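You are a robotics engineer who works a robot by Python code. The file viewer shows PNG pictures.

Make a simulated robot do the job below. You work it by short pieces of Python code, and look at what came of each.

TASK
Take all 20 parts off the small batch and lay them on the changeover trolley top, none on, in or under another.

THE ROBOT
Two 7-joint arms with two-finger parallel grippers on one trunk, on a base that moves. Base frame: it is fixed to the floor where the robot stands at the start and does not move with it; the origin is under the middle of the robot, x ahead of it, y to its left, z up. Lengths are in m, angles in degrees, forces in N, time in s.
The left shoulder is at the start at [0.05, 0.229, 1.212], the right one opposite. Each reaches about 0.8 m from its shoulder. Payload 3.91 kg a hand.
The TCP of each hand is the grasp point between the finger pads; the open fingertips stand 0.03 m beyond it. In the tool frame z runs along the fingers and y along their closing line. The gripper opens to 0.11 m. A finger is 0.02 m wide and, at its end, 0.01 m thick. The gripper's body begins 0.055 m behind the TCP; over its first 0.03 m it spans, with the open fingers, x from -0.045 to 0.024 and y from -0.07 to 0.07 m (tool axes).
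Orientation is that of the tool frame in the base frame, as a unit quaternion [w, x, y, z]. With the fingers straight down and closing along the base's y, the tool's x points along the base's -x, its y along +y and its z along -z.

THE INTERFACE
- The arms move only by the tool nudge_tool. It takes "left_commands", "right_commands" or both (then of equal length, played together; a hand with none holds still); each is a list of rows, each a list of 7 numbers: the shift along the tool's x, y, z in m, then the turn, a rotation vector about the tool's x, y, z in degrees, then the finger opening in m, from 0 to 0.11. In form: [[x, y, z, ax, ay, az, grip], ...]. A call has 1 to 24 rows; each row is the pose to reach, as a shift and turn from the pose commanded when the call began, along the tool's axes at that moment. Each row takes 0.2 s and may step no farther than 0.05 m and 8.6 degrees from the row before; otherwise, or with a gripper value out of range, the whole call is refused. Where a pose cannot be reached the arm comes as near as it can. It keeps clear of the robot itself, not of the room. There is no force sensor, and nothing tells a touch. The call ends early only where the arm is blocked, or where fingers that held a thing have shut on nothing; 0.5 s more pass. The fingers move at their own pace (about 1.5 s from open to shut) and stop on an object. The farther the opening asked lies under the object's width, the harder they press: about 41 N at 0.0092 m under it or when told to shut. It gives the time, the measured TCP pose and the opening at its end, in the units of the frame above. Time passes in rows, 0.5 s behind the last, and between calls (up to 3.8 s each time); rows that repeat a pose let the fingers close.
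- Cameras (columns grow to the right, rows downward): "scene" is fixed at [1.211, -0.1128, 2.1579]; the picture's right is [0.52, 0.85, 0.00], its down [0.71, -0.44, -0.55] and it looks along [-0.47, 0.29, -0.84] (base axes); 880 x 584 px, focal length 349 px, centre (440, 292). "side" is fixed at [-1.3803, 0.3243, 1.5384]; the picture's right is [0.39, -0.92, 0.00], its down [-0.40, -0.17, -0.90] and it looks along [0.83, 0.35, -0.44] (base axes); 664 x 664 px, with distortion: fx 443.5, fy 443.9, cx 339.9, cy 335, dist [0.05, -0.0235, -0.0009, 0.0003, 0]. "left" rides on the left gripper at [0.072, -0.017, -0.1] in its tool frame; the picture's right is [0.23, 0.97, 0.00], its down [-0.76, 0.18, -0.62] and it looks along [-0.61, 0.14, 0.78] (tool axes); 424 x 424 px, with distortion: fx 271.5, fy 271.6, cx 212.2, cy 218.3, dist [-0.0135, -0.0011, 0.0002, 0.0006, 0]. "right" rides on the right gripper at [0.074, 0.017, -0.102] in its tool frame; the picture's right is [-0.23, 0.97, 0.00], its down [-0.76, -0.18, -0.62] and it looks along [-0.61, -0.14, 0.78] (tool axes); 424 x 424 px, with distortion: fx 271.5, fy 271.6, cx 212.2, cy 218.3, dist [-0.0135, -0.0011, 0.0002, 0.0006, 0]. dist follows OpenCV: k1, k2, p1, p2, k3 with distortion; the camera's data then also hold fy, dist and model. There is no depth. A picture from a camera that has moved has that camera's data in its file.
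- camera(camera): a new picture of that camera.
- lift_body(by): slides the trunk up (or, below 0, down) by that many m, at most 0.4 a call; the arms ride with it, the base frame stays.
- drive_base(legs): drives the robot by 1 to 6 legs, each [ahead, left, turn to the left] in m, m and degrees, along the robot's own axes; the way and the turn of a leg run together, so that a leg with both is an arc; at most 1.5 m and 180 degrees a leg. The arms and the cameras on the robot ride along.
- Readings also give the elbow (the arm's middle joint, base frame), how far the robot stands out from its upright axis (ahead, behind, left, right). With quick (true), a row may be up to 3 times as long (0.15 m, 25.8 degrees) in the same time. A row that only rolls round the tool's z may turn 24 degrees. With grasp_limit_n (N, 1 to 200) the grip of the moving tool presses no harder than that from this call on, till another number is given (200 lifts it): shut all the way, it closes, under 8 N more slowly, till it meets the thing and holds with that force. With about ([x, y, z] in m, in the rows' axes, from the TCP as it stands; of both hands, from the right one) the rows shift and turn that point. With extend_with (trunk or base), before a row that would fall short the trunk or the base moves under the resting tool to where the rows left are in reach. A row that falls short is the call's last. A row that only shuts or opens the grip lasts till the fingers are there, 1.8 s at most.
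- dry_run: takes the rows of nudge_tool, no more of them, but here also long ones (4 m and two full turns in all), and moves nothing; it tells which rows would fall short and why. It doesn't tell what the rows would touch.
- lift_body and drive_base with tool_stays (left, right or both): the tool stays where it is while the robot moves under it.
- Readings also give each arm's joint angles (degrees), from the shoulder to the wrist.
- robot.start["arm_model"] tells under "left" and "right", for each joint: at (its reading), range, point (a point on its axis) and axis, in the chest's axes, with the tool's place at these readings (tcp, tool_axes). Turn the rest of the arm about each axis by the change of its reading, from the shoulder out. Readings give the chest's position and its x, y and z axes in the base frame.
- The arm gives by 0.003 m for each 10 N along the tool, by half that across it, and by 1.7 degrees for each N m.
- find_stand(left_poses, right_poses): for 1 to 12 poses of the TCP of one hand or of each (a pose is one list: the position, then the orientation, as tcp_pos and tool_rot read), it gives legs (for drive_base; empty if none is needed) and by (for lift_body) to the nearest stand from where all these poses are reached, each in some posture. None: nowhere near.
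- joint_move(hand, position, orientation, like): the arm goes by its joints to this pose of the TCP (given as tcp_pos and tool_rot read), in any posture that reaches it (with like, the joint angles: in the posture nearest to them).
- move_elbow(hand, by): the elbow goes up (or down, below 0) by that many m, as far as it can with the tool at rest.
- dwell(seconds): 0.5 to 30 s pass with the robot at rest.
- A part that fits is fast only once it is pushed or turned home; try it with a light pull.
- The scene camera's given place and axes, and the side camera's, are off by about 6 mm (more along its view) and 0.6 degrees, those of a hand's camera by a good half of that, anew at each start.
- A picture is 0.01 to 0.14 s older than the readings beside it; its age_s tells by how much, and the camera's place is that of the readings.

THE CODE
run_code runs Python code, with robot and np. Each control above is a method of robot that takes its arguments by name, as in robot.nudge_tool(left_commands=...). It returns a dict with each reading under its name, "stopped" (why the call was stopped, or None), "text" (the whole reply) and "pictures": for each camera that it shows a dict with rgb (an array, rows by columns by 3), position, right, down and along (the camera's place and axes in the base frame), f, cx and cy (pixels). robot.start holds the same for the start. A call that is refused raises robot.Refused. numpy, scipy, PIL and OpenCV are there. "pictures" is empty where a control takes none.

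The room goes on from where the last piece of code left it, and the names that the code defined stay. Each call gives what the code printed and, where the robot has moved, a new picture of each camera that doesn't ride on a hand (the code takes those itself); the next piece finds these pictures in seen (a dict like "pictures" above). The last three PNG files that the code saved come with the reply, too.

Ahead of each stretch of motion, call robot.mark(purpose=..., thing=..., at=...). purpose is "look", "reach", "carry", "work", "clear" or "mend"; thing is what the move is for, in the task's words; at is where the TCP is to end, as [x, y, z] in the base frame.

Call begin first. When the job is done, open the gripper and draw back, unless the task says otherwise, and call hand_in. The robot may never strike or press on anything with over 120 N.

Request:
begin()

```text
The code runs in /workdir/runs/start0.
time: 0.0
left_tcp_pos: [0.3887, 0.4323, 1.1078]
left_tool_rot: [0.0, 0.0, 1.0, 0.0]
left_finger_gap: 0.1104
left_joint angles: [-18.7, 108.7, 21.3, 104.6, 107.5, -87.1, 20.6]
left_elbow: [0.1018, 0.5213, 1.3087]
right_tcp_pos: [0.4153, 0.0182, 1.1785]
right_tool_rot: [0.0, 0.0, 1.0, 0.0]
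right_finger_gap: 0.1099
right_joint angles: [108.1, 10.8, -83.6, 87.5, -72.4, 100.2, -100.8]
right_elbow: [0.3412, -0.2708, 1.3064]
trunk travel left (down, up): [-0.432, 0.071]
robot x, y, heading: [-0.0026, 0.0002, -0.1]
stands out: [0.461, 0.295, 0.587, 0.325]
chest position: [0.0, -0.0001, 1.213]
chest axes: [[1.0, 0.0, 0.0], [0.0, 1.0, 0.0], [0.0, 0.0, 1.0]]
at 0 s; pictures: scene, side
```

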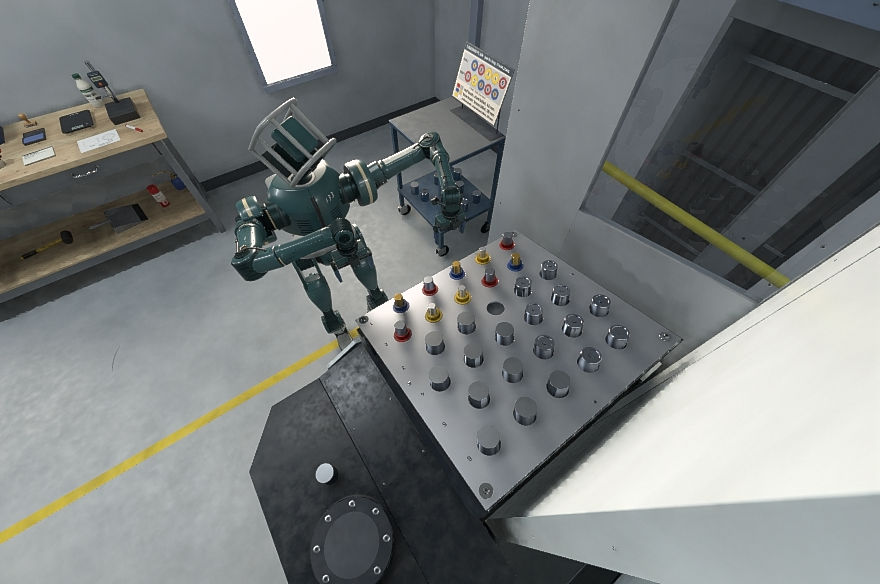

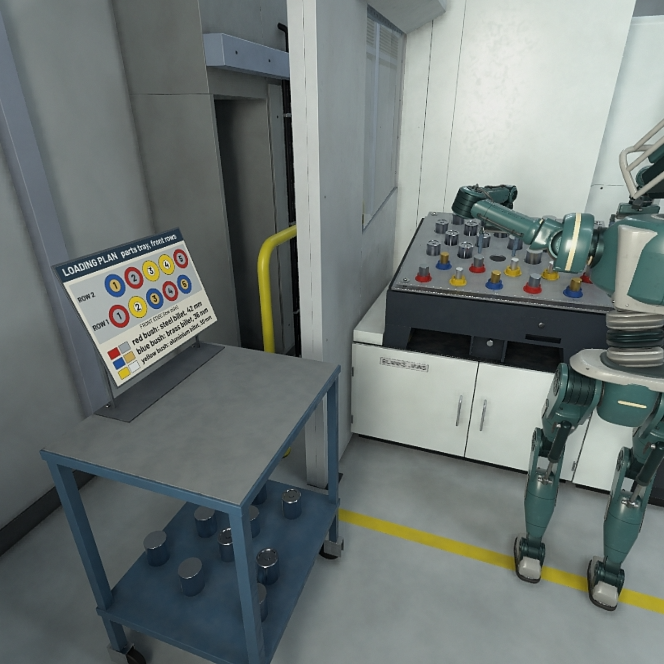

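```python
import numpy as np, cv2, json
from PIL import Image
S=robot.start
print(S.keys())
for k,v in S.items():
    if k not in('pictures',):
        print(k,':',v)
for k,p in S['pictures'].items():
    print(k,{a:(b if a!='rgb' else b.shape) for a,b in p.items()})
def crop(p,x0,y0,x1,y1,s,name):
    im=Image.fromarray(p['rgb'][y0:y1,x0:x1]).resize(((x1-x0)*s,(y1-y0)*s),Image.BICUBIC); im.save(name)
crop(S['pictures']['scene'],340,210,700,530,4,'a.png')
crop(S['pictures']['side'],370,170,664,390,5,'b.png')
crop(S['pictures']['side'],30,210,360,540,4,'c.png')
```

```text
dict_keys(['stopped', 'text', 'time', 'left_tcp_pos', 'left_tool_rot', 'left_finger_gap', 'left_joint angles', 'left_elbow', 'right_tcp_pos', 'right_tool_rot', 'right_finger_gap', 'right_joint angles', 'right_elbow', 'trunk travel left (down, up)', 'robot x, y, heading', 'stands out', 'chest position', 'chest axes', 'pictures', 'arm_model'])
stopped : None
text : time: 0.0
left_tcp_pos: [0.3887, 0.4323, 1.1078]
left_tool_rot: [0.0, 0.0, 1.0, 0.0]
left_finger_gap: 0.1104
left_joint angles: [-18.7, 108.7, 21.3, 104.6, 107.5, -87.1, 20.6]
left_elbow: [0.1018, 0.5213, 1.3087]
right_tcp_pos: [0.4153, 0.0182, 1.1785]
right_tool_rot: [0.0, 0.0, 1.0, 0.0]
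right_finger_gap: 0.1099
right_joint angles: [108.1, 10.8, -83.6, 87.5, -72.4, 100.2, -100.8]
right_elbow: [0.3412, -0.2708, 1.3064]
trunk travel left (down, up): [-0.432, 0.071]
robot x, y, heading: [-0.0026, 0.0002, -0.1]
stands out: [0.461, 0.295, 0.587, 0.325]
chest position: [0.0, -0.0001, 1.213]
chest axes: [[1.0, 0.0, 0.0], [0.0, 1.0, 0.0], [0.0, 0.0, 1.0]]
time : 0.0
left_tcp_pos : [0.3887, 0.4323, 1.1078]
left_tool_rot : [0.0, 0.0, 1.0, 0.0]
left_finger_gap : 0.1104
left_joint angles : [-18.7, 108.7, 21.3, 104.6, 107.5, -87.1, 20.6]
left_elbow : [0.1018, 0.5213, 1.3087]
right_tcp_pos : [0.4153, 0.0182, 1.1785]
right_tool_rot : [0.0, 0.0, 1.0, 0.0]
right_finger_gap : 0.1099
right_joint angles : [108.1, 10.8, -83.6, 87.5, -72.4, 100.2, -100.8]
right_elbow : [0.3412, -0.2708, 1.3064]
trunk travel left (down, up) : [-0.432, 0.071]
robot x, y, heading : [-0.0026, 0.0002, -0.1]
stands out : [0.461, 0.295, 0.587, 0.325]
chest position : [0.0, -0.0001, 1.213]
chest axes : [[1.0, 0.0, 0.0], [0.0, 1.0, 0.0], [0.0, 0.0, 1.0]]
arm_model : {'left': {'at': [-18.65, 108.68, 21.29, 104.64, 107.52, -87.14, 20.64], 'range': [[-66.0, 170.0], [-23.0, 147.0], [-147.0, 147.0], [2.0, 144.0], [-164.0, 164.0], [-115.0, 115.0], [-172.0, 172.0]], 'point': [[0.05, 0.1646, 0.0], [0.05, 0.229, 0.0], [0.0595, 0.3171, 0.0282], [0.1016, 0.5203, 0.0946], [0.1983, 0.5043, 0.0959], [0.389, 0.4325, 0.0857], [0.389, 0.4325, 0.0307]], 'axis': [[0.0, -1.0, 0.0], [0.9475, 0.0, -0.3199], [-0.1024, -0.9473, -0.3034], [0.0617, 0.2984, -0.9524], [-0.9347, 0.3519, 0.0497], [-0.3523, -0.9359, 0.0], [-0.0001, 0.0, 1.0]], 'slides': [False, False, False, False, False, False, False], 'tcp': [0.3891, 0.4325, -0.1043], 'tool_axes': [[-1.0, -0.0001, -0.0001], [-0.0001, 1.0, 0.0], [0.0001, 0.0, -1.0]]}, 'right': {'at':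 [108.07, 10.85, -83.64, 87.49, -72.43, 100.16, -100.79], 'range': [[-66.0, 170.0], [-23.0, 147.0], [-147.0, 147.0], [2.0, 144.0], [-164.0, 164.0], [-115.0, 115.0], [-172.0, 172.0]], 'point': [[0.05, -0.1646, 0.0], [0.05, -0.229, 0.0], [0.1368, -0.2465, 0.0283], [0.3423, -0.2678, 0.0977], [0.3785, -0.1796, 0.1206], [0.4161, 0.0176, 0.1566], [0.4161, 0.0176, 0.1016]], 'axis': [[0.0, -1.0, 0.0], [0.3101, 0.0, -0.9507], [0.9337, -0.1882, 0.3046], [-0.328, -0.1088, 0.9384], [0.1842, 0.9669, 0.1765], [-0.9823, 0.1872, 0.0], [0.0, 0.0, -1.0]], 'slides': [False, False, False, False, False, False, False], 'tcp': [0.4161, 0.0176, -0.0334], 'tool_axes': [[-1.0, 0.0, 0.0], [0.0, 1.0, 0.0], [0.0, 0.0, -1.0]]}}
scene {'position': array([ 1.211 , -0.1128,  2.1579]), 'right': array([0.5232, 0.8522, 0.    ]), 'down': array([ 0.713 , -0.4377, -0.5478]), 'along': array([-0.4669,  0.2866, -0.8366]), 'f': 349.1, 'cx': 440.0, 'cy': 292.0, 'age_s': 0.077, 'rgb': (584, 880, 3)}
right {'position': array([0.3414, 0.0333, 1.2782]), 'right': array([ 2.263e-01,  9.740e-01, -9.000e-04]), 'down': array([ 0.762 , -0.1765,  0.6231]), 'along': array([ 0.6068, -0.1417, -0.7821]), 'f': 271.5, 'cx': 212.2, 'cy': 218.3, 'fy': 271.6, 'dist': array([-0.0135, -0.0011,  0.0002,  0.0006,  0.    ]), 'model': 'radial', 'age_s': 0.039, 'rgb': (424, 424, 3)}
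left {'position': array([0.3163, 0.4168, 1.2075]), 'right': array([-0.228 ,  0.9736,  0.0017]), 'down': array([0.7616, 0.1773, 0.6233]), 'along': array([ 0.6066,  0.1435, -0.782 ]), 'f': 271.5, 'cx': 212.2, 'cy': 218.3, 'fy': 271.6, 'dist': array([-0.0135, -0.0011,  0.0002,  0.0006,  0.    ]), 'model': 'radial', 'age_s': 0.035, 'rgb': (424, 424, 3)}
side {'position': array([-1.3803,  0.3243,  1.5384]), 'right': array([ 0.3922, -0.9199,  0.    ]), 'down': array([-0.4027, -0.1717, -0.8991]), 'along': array([ 0.8271,  0.3526, -0.4378]), 'f': 443.5, 'cx': 339.9, 'cy': 335.0, 'fy': 443.9, 'dist': array([ 0.05  , -0.0235, -0.0009,  0.0003,  0.    ]), 'model': 'radial', 'age_s': 0.129, 'rgb': (664, 664, 3)}
at 0 s; pictures: a.png, b.png, c.png
```

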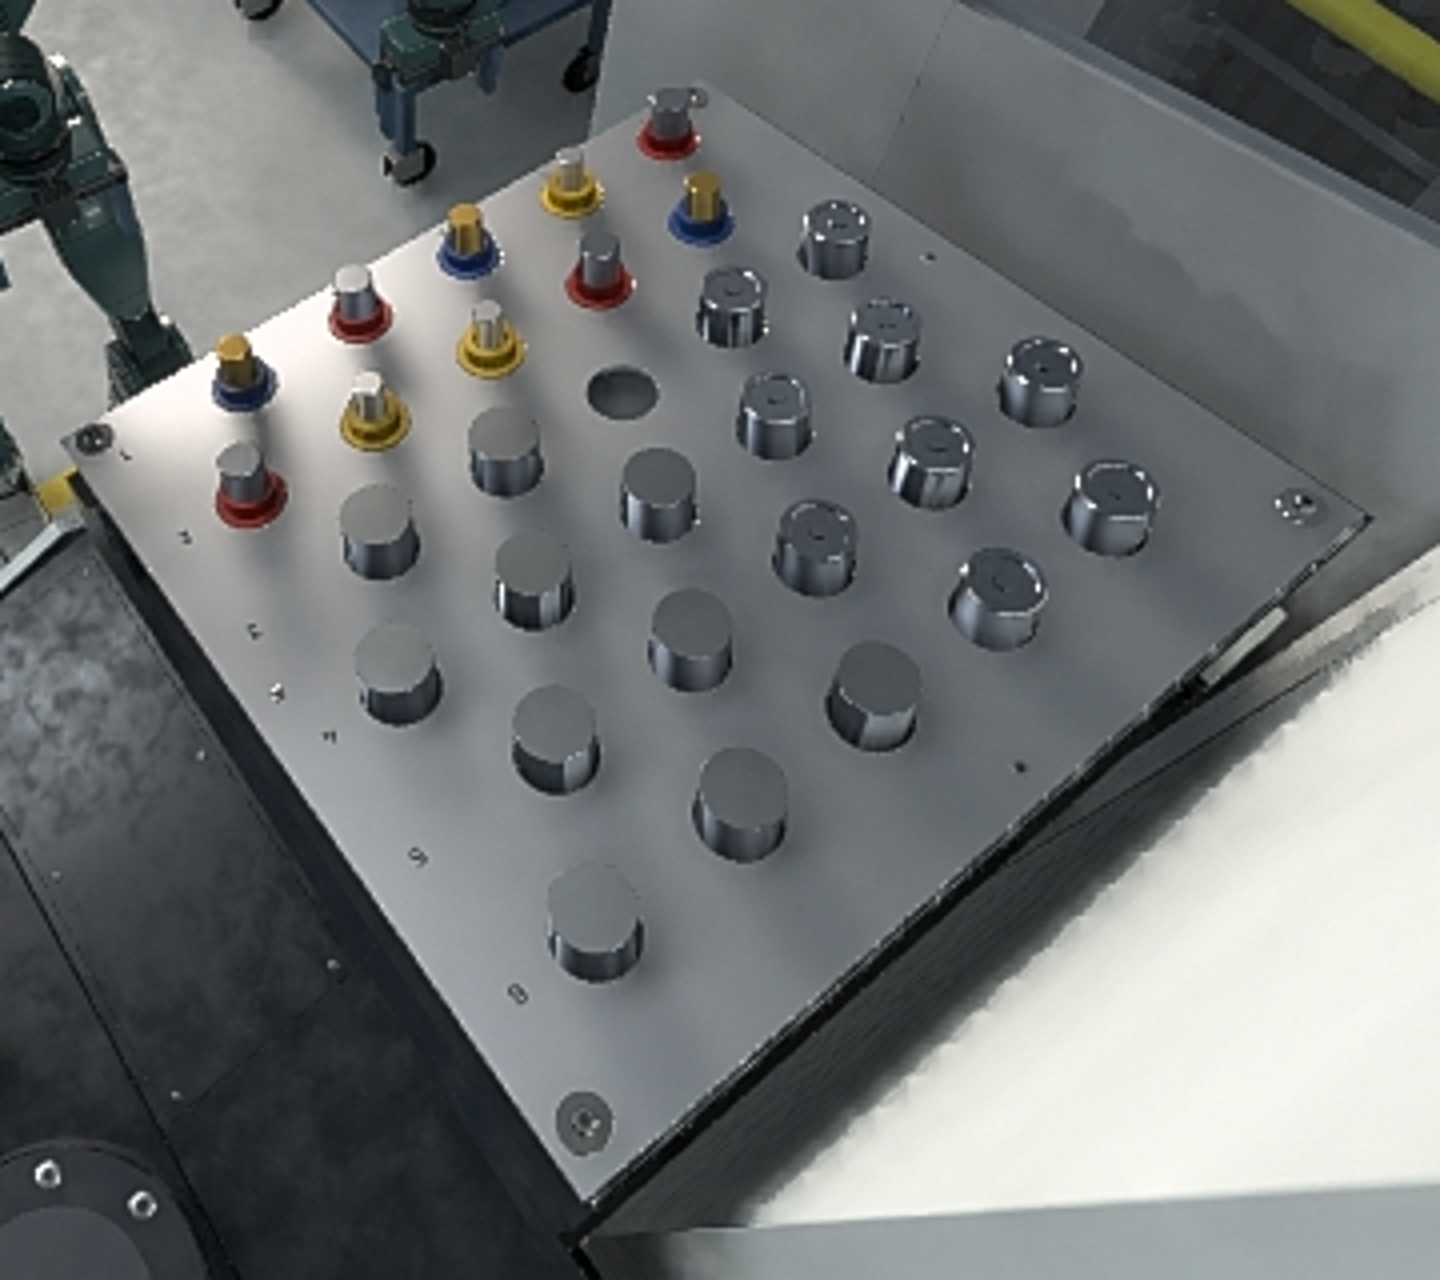

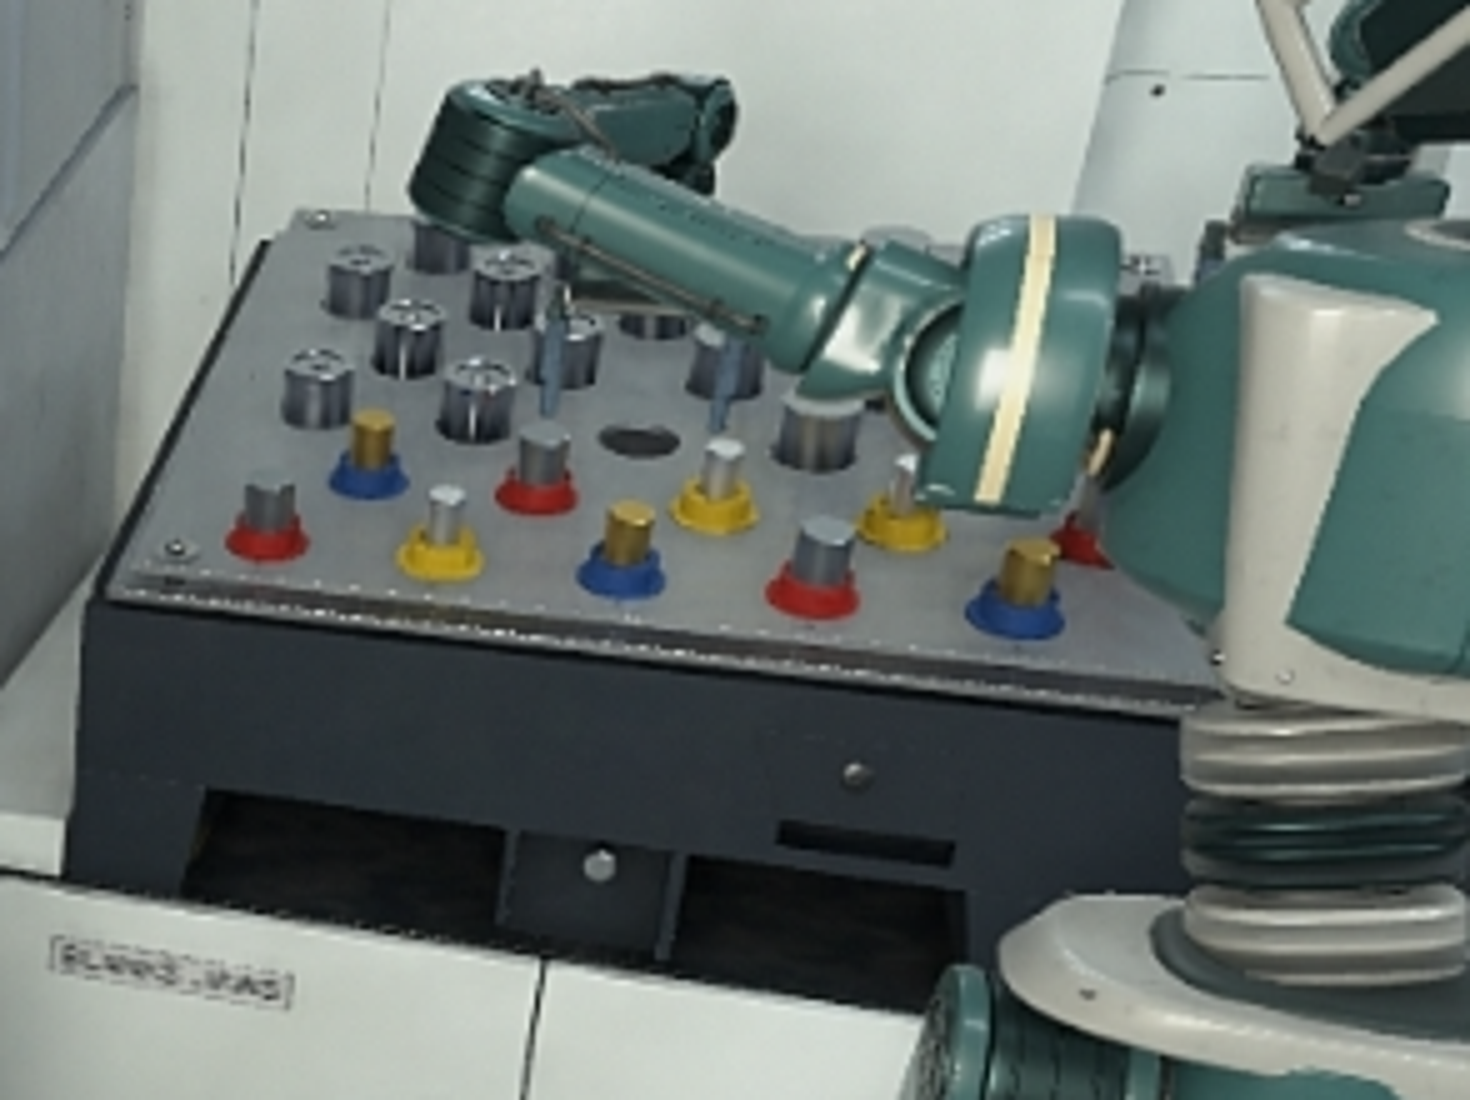

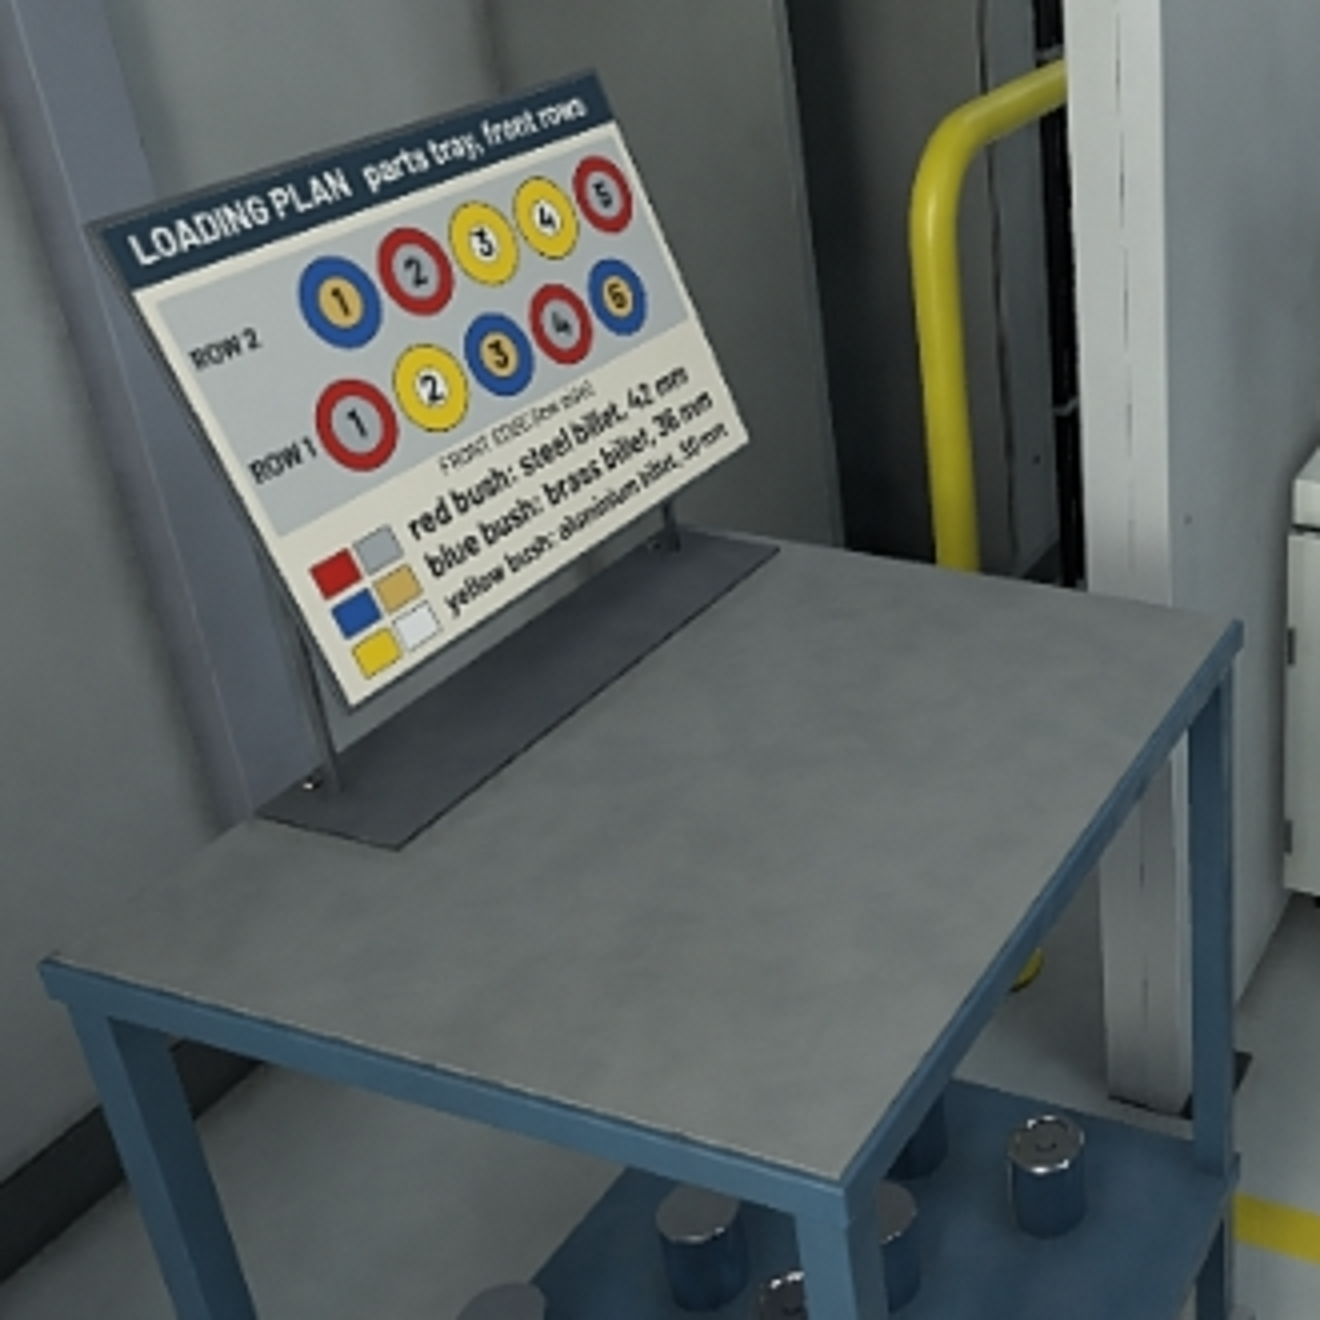

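```python
crop(S['pictures']['left'],0,0,424,424,3,'a.png')
crop(S['pictures']['right'],0,0,424,424,3,'b.png')
crop(S['pictures']['scene'],370,30,560,280,6,'c.png')
```

```text
at 0 s; pictures: a.png, b.png, c.png
```

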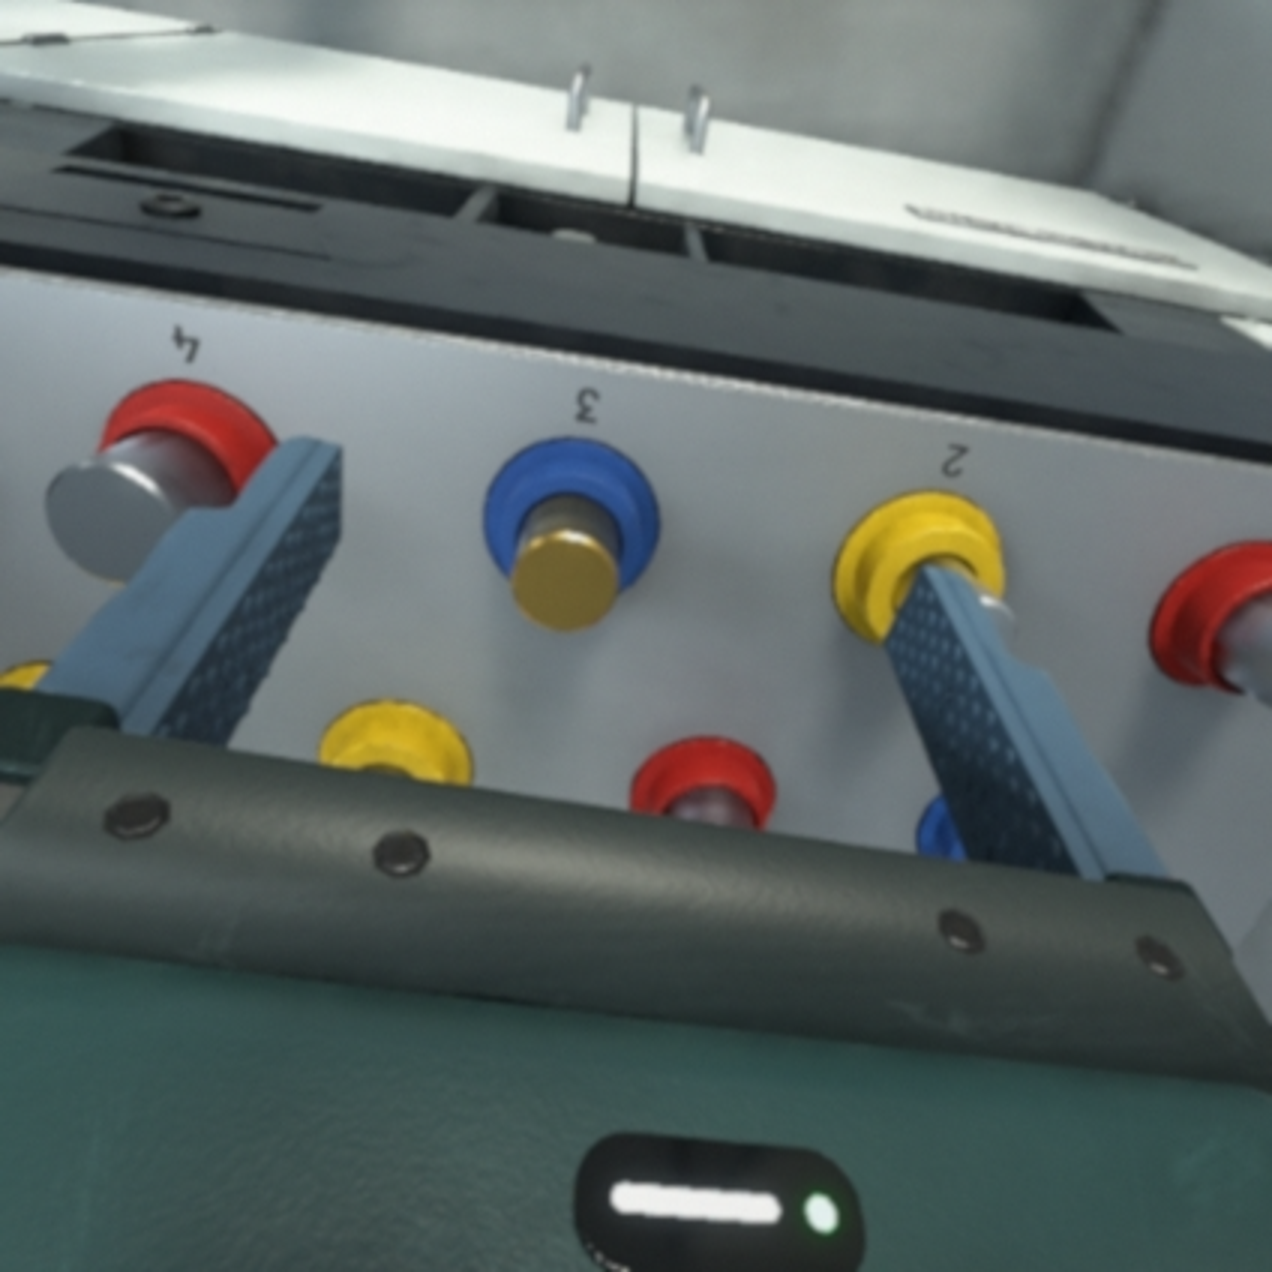

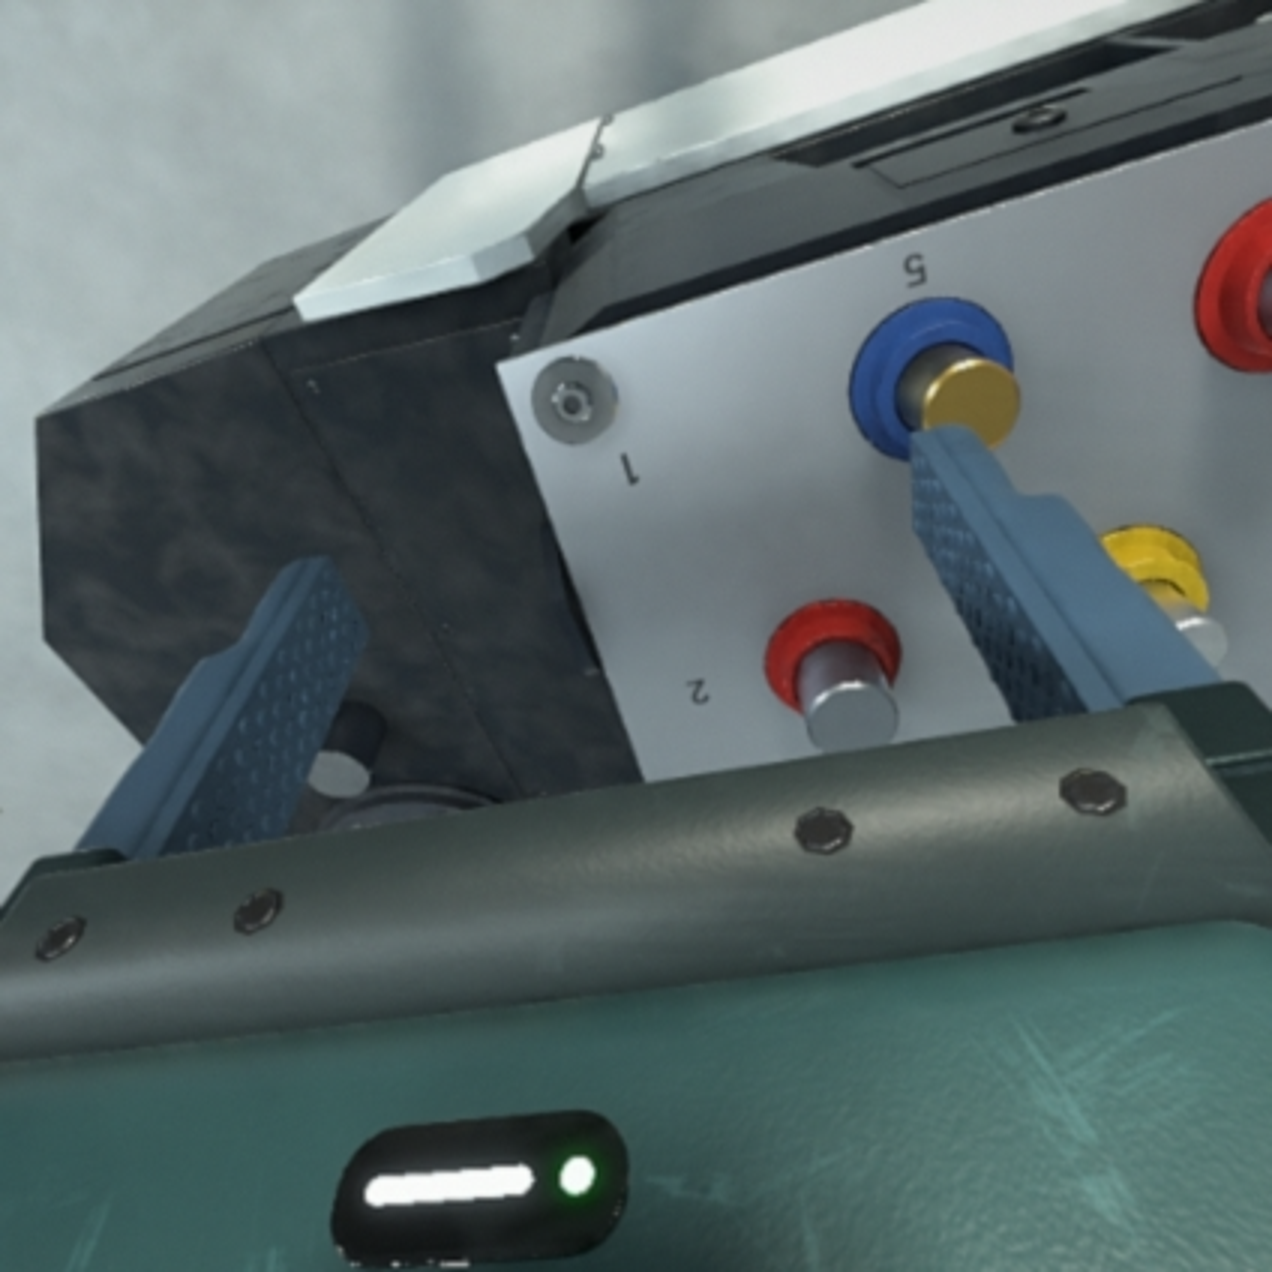

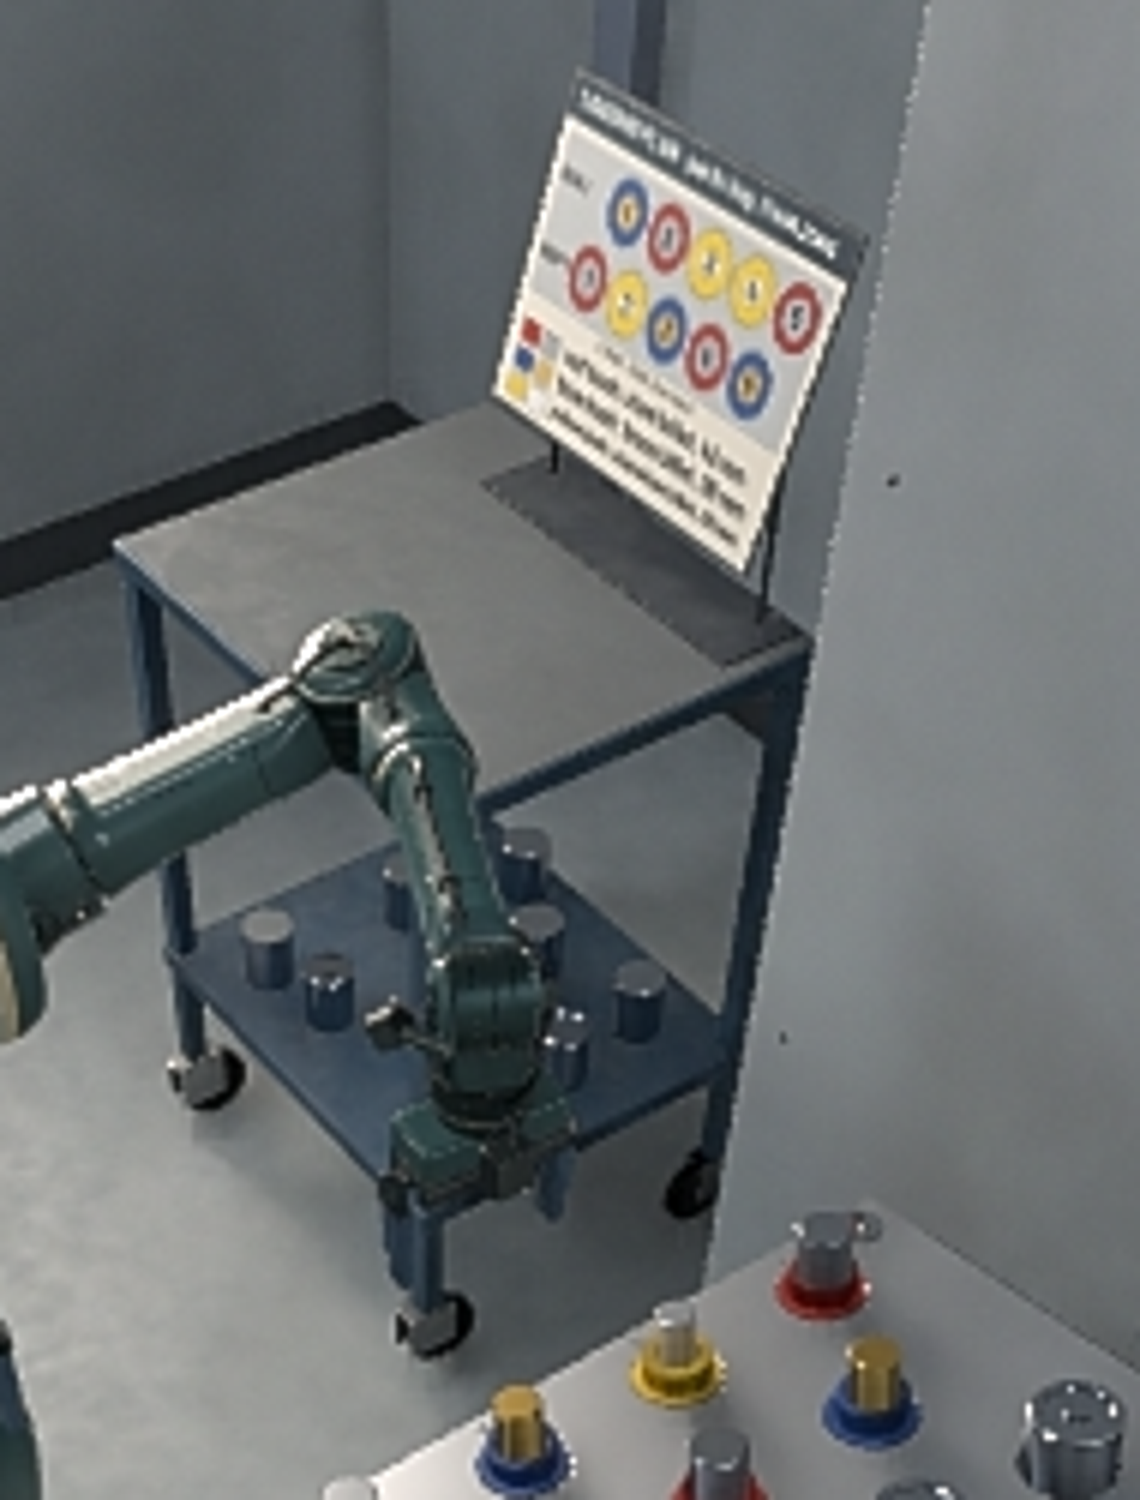

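```python
from scipy.spatial.transform import Rotation as Rot
from scipy.optimize import least_squares
np.set_printoptions(precision=4,suppress=True,linewidth=160)
def KD(p):
    K=np.array([[p['f'],0,p['cx']],[0,p.get('fy',p['f']),p['cy']],[0,0,1.]]); return K,np.array(p.get('dist',np.zeros(5)),float)
def Rc(p):
    R=np.array([p['right'],p['down'],p['along']],float); u,_,v=np.linalg.svd(R); return u@v
def proj(p,X):
    X=np.atleast_2d(np.array(X,float)); K,D=KD(p); c=(X-p['position'])@Rc(p).T
    x=c[:,0]/c[:,2]; y=c[:,1]/c[:,2]; r2=x*x+y*y; k=1+D[0]*r2+D[1]*r2**2+D[4]*r2**3
    xd=x*k+2*D[2]*x*y+D[3]*(r2+2*x*x); yd=y*k+D[2]*(r2+2*y*y)+2*D[3]*x*y
    return np.c_[K[0,0]*xd+K[0,2],K[1,1]*yd+K[1,2]]
def ray(p,uv):
    K,D=KD(p); n=cv2.undistortPoints(np.array([[uv]],float),K,D)[0,0]; d=Rc(p).T@np.array([n[0],n[1],1]); return d/np.linalg.norm(d)
def tri(obs):
    A=np.zeros((3,3));b=np.zeros(3)
    for p,uv in obs:
        d=ray(p,uv);M=np.eye(3)-np.outer(d,d);A+=M;b+=M@p['position']
    X=np.linalg.solve(A,b)
    return X,[np.linalg.norm(np.cross(ray(p,uv),X-p['position'])) for p,uv in obs]
def onplane(p,uv,P0,n):
    d=ray(p,uv); t=np.dot(np.array(P0)-p['position'],n)/np.dot(d,n); return p['position']+t*d
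P0=S['pictures']; sc,sd,hl,hr=P0['scene'],P0['side'],P0['left'],P0['right']
def un(x0,y0,s): return lambda X,Y:(x0+X/s-0.5,y0+Y/s-0.5)
A=un(340,210,4);B=un(370,170,5);C=un(30,210,4);Cs=un(370,30,6);H=un(0,0,3)
names=['11','12','13','14','15','21','22','23','24','25']
tsc=[(670,100),(568,156),(464,215),(352,278),(233,346),(703,182),(600,245),(487,311),(368,383),(240,460)]
fsc=[(668,138),(572,196),(469,255),(360,318),(243,385),(701,221),(600,285),(491,352),(375,423),(251,498)]
tsd=[(270,480),(448,494),(631,513),(826,529),(1032,549),(373,418),(545,432),(725,447)]
fsd=[(267,541),(440,560),(621,577),(812,596),(1015,617),(369,481),(536,497),(714,513),(902,530)]
for i in range(8): print('top',names[i],*tri([(sc,A(*tsc[i])),(sd,B(*tsd[i]))]))
for i in range(9): print('fl',names[i],*tri([(sc,A(*fsc[i])),(sd,B(*fsd[i]))]))
print('13 top',tri([(sc,A(*tsc[2])),(sd,B(*tsd[2])),(hl,H(565,583))]))
print('13 fl',tri([(sc,A(*fsc[2])),(sd,B(*fsd[2])),(hl,H(572,521))]))
print('15 top',tri([(sc,A(*tsc[4])),(sd,B(*tsd[4])),(hr,H(972,403))]))
print('15 fl',tri([(sc,A(*fsc[4])),(sd,B(*fsd[4])),(hr,H(931,380))]))
print('screw FL',tri([(sc,A(697,97)),(sd,B(176,549))]))
print('screw BL',tri([(sc,A(1298,506)),(sd,B(318,219))]))
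print('hole',tri([(sc,A(622,392)),(sd,B(639,440))]))
print('trolley')
print(tri([(sc,Cs(115,543)),(sd,C(845,1186))]))
print(tri([(sc,Cs(482,484)),(sd,C(398,849))]))
print(tri([(sc,Cs(728,668)),(sd,C(779,548))]))
print('sign',tri([(sc,Cs(579,68)),(sd,C(88,222))]),tri([(sc,Cs(870,236)),(sd,C(596,68))]),tri([(sc,Cs(492,397)),(sd,C(350,712))]),tri([(sc,Cs(744,577)),(sd,C(752,442))]))
```

```text
top 11 [0.444  0.7152 0.975 ] [np.float64(0.000235835371222381), np.float64(0.0002358353712221217)]
top 12 [0.4526 0.5679 0.9775] [np.float64(0.0008253755159627267), np.float64(0.0008253755159627436)]
top 13 [0.4612 0.4252 0.9765] [np.float64(5.592221519933565e-05), np.float64(5.5922215199160965e-05)]
top 14 [0.4707 0.2809 0.9781] [np.float64(9.187254769715407e-06), np.float64(9.187254769699414e-06)]
top 15 [0.4798 0.1369 0.9773] [np.float64(0.00027852603195072746), np.float64(0.0002785260319506858)]
top 21 [0.5724 0.656  1.0013] [np.float64(0.0009954287914856353), np.float64(0.0009954287914854716)]
top 22 [0.5834 0.5118 1.0019] [np.float64(5.7266111902793953e-05), np.float64(5.726611190299878e-05)]
top 23 [0.5912 0.3672 1.0023] [np.float64(2.511870283078662e-05), np.float64(2.5118702831060094e-05)]
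fl 11 [0.4536 0.7157 0.9182] [np.float64(0.00042266696721600096), np.float64(0.0004226669672160682)]
fl 12 [0.4647 0.5707 0.9169] [np.float64(0.0007715077390180562), np.float64(0.0007715077390180909)]
fl 13 [0.4737 0.4258 0.9181] [np.float64(0.00043431962597977817), np.float64(0.0004343196259795437)]
fl 14 [0.4829 0.2812 0.9185] [np.float64(0.0004034122678648176), np.float64(0.00040341226786481433)]
fl 15 [0.4912 0.1358 0.9184] [np.float64(0.0003355605655652795), np.float64(0.0003355605655651834)]
fl 21 [0.5826 0.6568 0.9423] [np.float64(0.0008902631339247141), np.float64(0.0008902631339245628)]
fl 22 [0.5935 0.5129 0.9412] [np.float64(0.00053795725492428), np.float64(0.000537957254924072)]
fl 23 [0.6033 0.3672 0.9414] [np.float64(0.0006448171043116547), np.float64(0.0006448171043118352)]
fl 24 [0.6127 0.2217 0.9416] [np.float64(0.0012006274522433896), np.float64(0.0012006274522432122)]
13 top (array([0.4648, 0.4257, 0.9783]), [np.float64(0.0026685888389596), np.float64(0.0027786848520687), np.float64(0.004006033583605022)])
13 fl (array([0.476 , 0.4264, 0.9191]), [np.float64(0.0017139997901819306), np.float64(0.0019874461357824503), np.float64(0.002829418787086417)])
15 top (array([0.4823, 0.1344, 0.9774]), [np.float64(0.003205133707459713), np.float64(0.002090261718300738), np.float64(0.004629473969937581)])
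15 fl (array([0.4942, 0.1338, 0.919 ]), [np.float64(0.0029595081864111803), np.float64(0.002031703160732117), np.float64(0.0038532062367865696)])
screw FL (array([0.4177, 0.7869, 0.9135]), [np.float64(0.001205705593833293), np.float64(0.0012057055938336373)])
screw BL (array([1.1605, 0.8389, 1.0552]), [np.float64(0.0031465583611410388), np.float64(0.003146558361140945)])
hole (array([0.7223, 0.4431, 0.9653]), [np.float64(0.0001909682111006316), np.float64(0.00019096821110030414)])
trolley
(array([-0.8609,  0.7596,  0.846 ]), [np.float64(0.0002035021344901417), np.float64(0.00020350213449017712)])
(array([-0.7458,  1.1682,  0.8495]), [np.float64(0.001945507873229016), np.float64(0.0019455078732283073)])
(array([-0.3157,  1.1982,  0.8506]), [np.float64(0.0013602142931051786), np.float64(0.001360214293105019)])
sign (array([-0.7508,  1.2751,  1.2399]), [np.float64(0.004717488448622453), np.float64(0.004717488448622481)]) (array([-0.3232,  1.3034,  1.2396]), [np.float64(0.0019464188216093072), np.float64(0.0019464188216090045)]) (array([-0.7452,  1.1792,  0.9458]), [np.float64(0.003945280315750243), np.float64(0.00394528031575014)]) (array([-0.3199,  1.2074,  0.9468]), [np.float64(0.002409215077180866), np.float64(0.00240921507718118)])
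at 0 s; pictures: none, as the robot has not moved
```

```python
Z=np.array([0,0,1.])
for nm,uv in [('near-front',C(845,1186)),('near-back',C(42,960)),('far-front',C(1241,622)),('plate1',C(253,815)),('plate2',C(398,849)),('plate3',C(779,548)),('plate4',C(682,527))]:
    print(nm,onplane(sd,uv,[0,0,0.848],Z))
for nm,uv in [('far-back',Cs(812,642)),('nearfront',Cs(115,543)),('nearback?',Cs(490,400))]:
    print(nm,onplane(sc,uv,[0,0,0.848],Z))
print('floor')
for nm,uv in [('pillar l',(307,484)),('pillar r',(328,489)),('wall/cab',(352,436)),('cab2',(467,459)),('cab3',(590,488)),('foot l',(528,580)),('foot r',(604,608)),('caster',(331,558))]:
    print(nm,onplane(sd,uv,[0,0,0],Z))
crop(sd,260,0,560,330,4,'a.png')
crop(sd,260,330,664,664,3,'b.png')
crop(sc,200,60,480,380,4,'c.png')
```

```text
near-front [-0.8625  0.7581  0.848 ]
near-back [-0.8988  1.2781  0.848 ]
far-front [-0.2728  0.797   0.848 ]
plate1 [-0.7517  1.2867  0.848 ]
plate2 [-0.7432  1.1731  0.848 ]
plate3 [-0.3101  1.2038  0.848 ]
plate4 [-0.3102  1.3038  0.848 ]
far-back [-0.3082  1.3015  0.848 ]
nearfront [-0.8579  0.7585  0.848 ]
nearback? [-0.8928  1.2716  0.848 ]
floor
pillar l [0.0025 1.0812 0.    ]
pillar r [0.0127 0.9779 0.    ]
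wall/cab [0.4081 1.0159 0.    ]
cab2 [0.4705 0.421  0.    ]
cab3 [ 0.4997 -0.1226  0.    ]
foot l [-0.0977  0.1184  0.    ]
foot r [-0.1028 -0.1254  0.    ]
caster [-0.3047  0.8205  0.    ]
at 0 s; pictures: a.png, b.png, c.png
```

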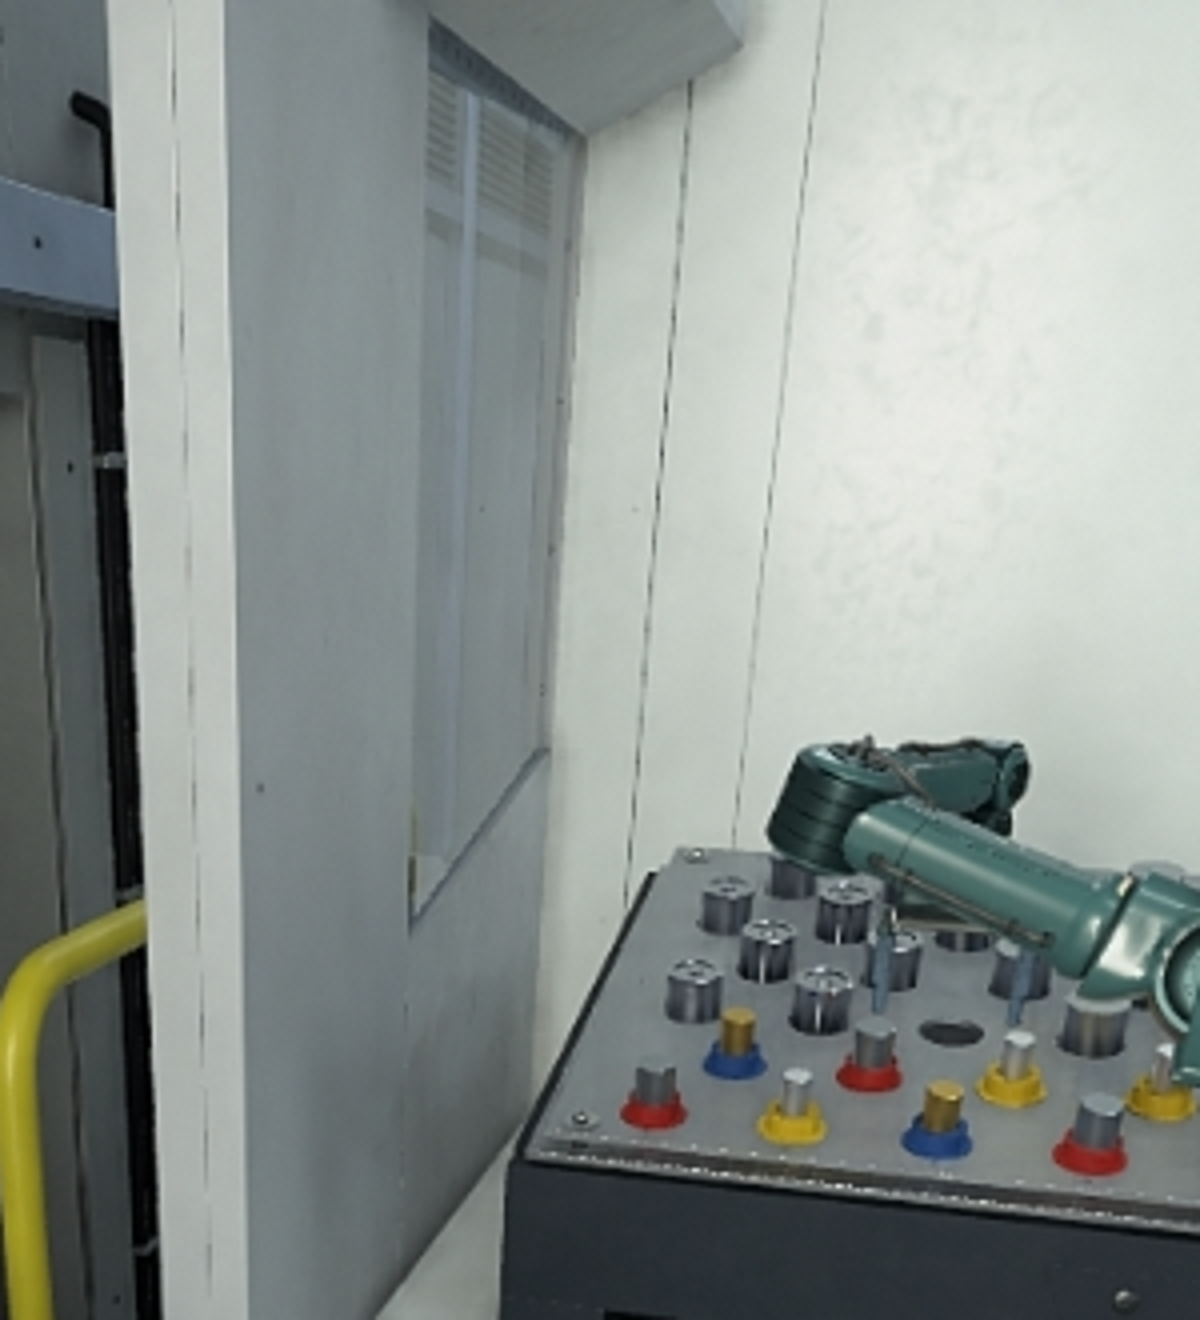

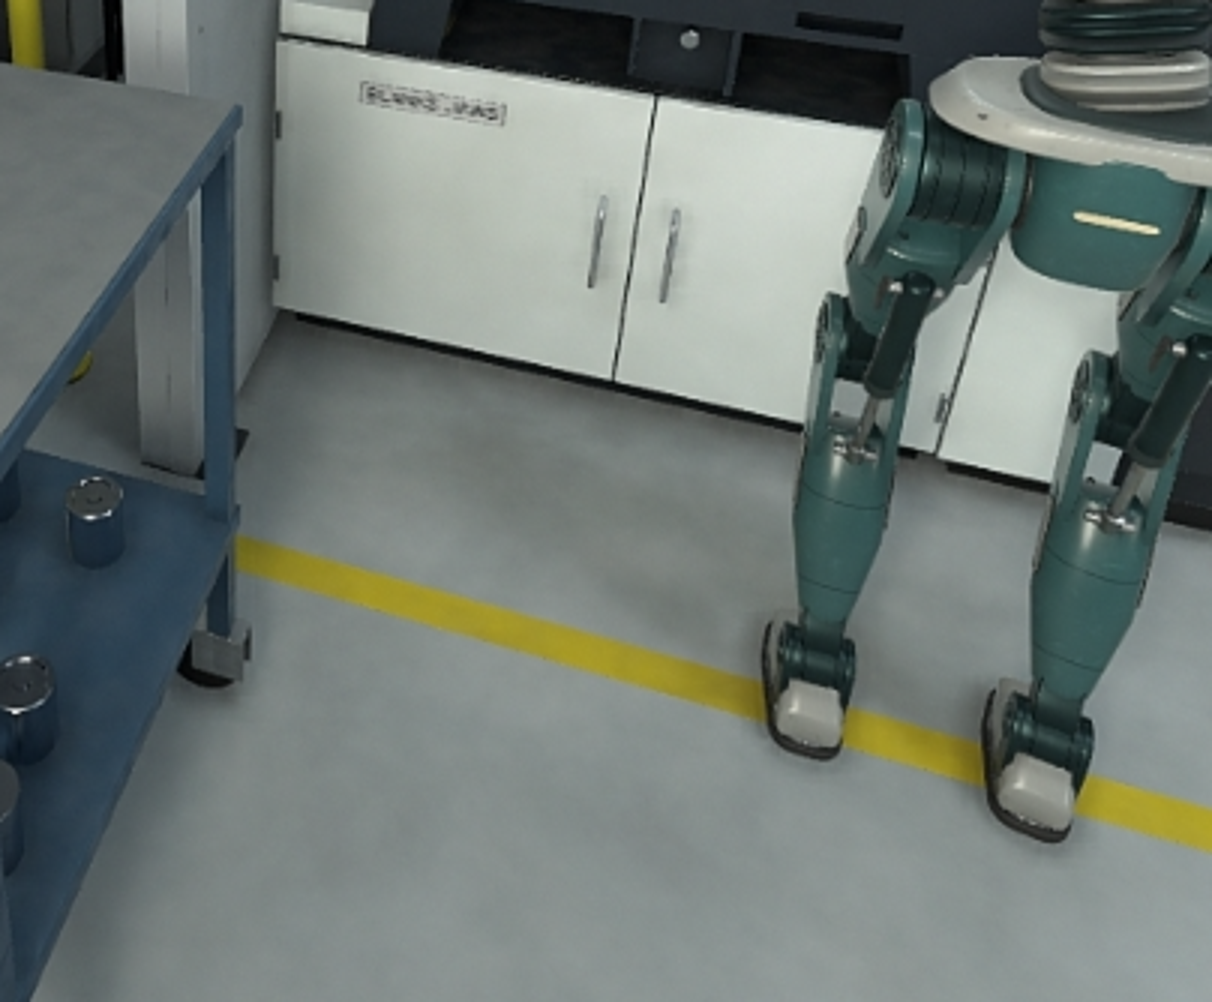

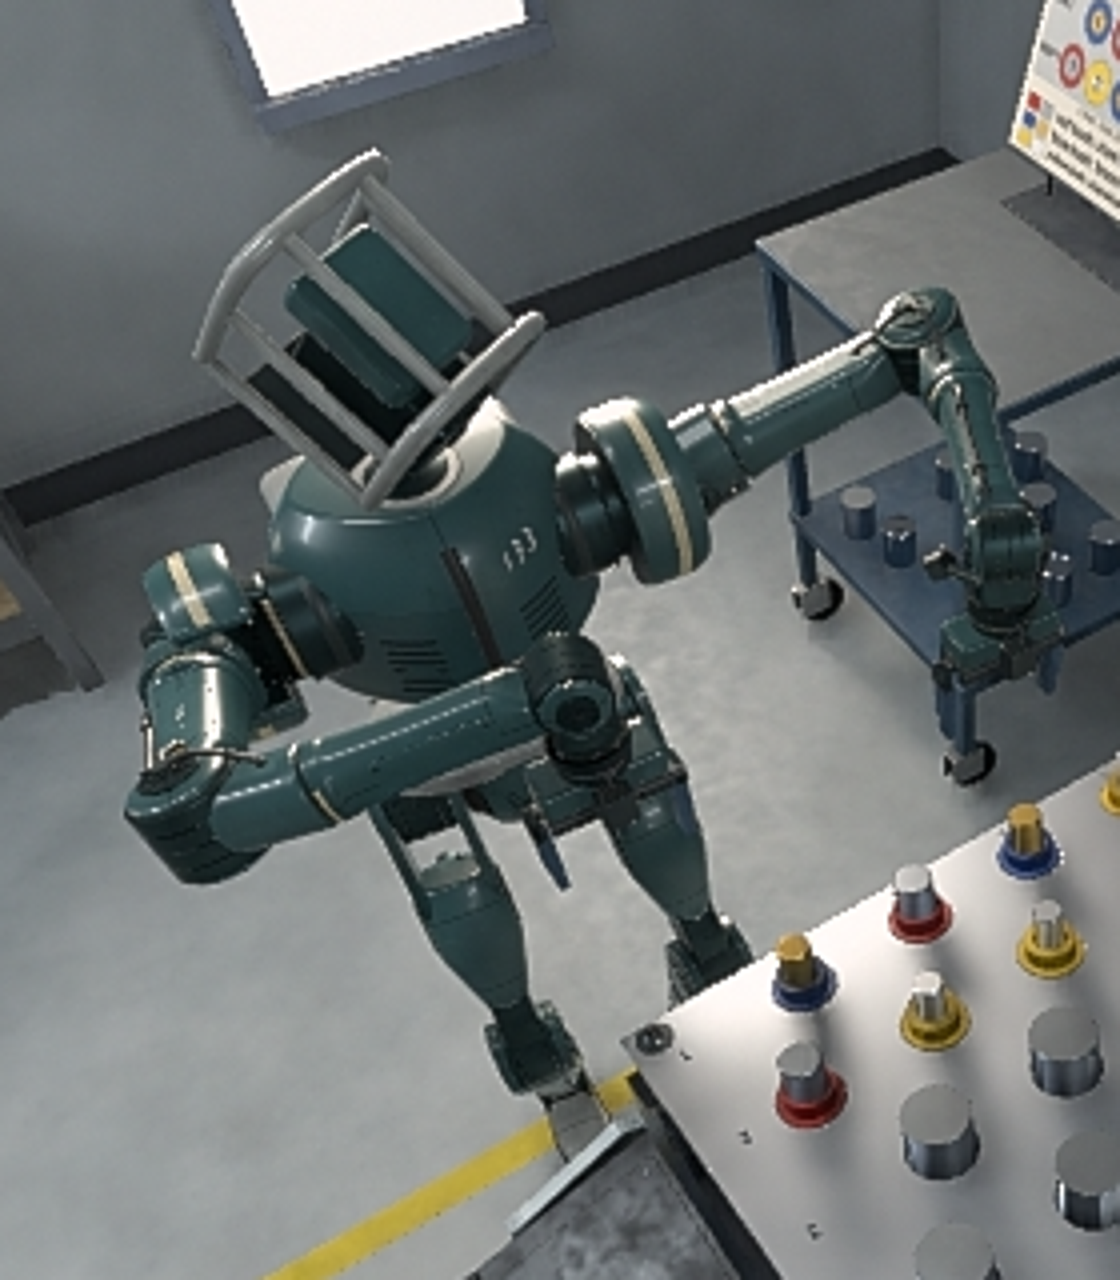

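```python
def avgpic(cam,n=6):
    ps=[robot.camera(camera=cam) for _ in range(n)]
    p=dict(ps[0]['pictures'][cam]); p['rgb']=np.mean([q['pictures'][cam]['rgb'] for q in ps],0).round().astype(np.uint8); return p,ps
r=robot.camera(camera='left'); print(r['text']); print({a:b for a,b in r['pictures']['left'].items() if a!='rgb'})
print(np.abs(r['pictures']['left']['rgb'].astype(int)-hl['rgb']).mean())
crop(hl,150,130,424,290,6,'a.png')
crop(hr,240,50,424,260,7,'b.png')
crop(sd,405,240,600,305,8,'c.png')
```

```text
taken
{'position': array([0.3163, 0.4168, 1.2075]), 'right': array([-0.228 ,  0.9736,  0.0017]), 'down': array([0.7616, 0.1773, 0.6233]), 'along': array([ 0.6066,  0.1435, -0.782 ]), 'f': 271.5, 'cx': 212.2, 'cy': 218.3, 'fy': 271.6, 'dist': array([-0.0135, -0.0011,  0.0002,  0.0006,  0.    ]), 'model': 'radial', 'age_s': 0.035}
5.649115195205886
at 0 s; pictures: a.png, b.png, c.png
```

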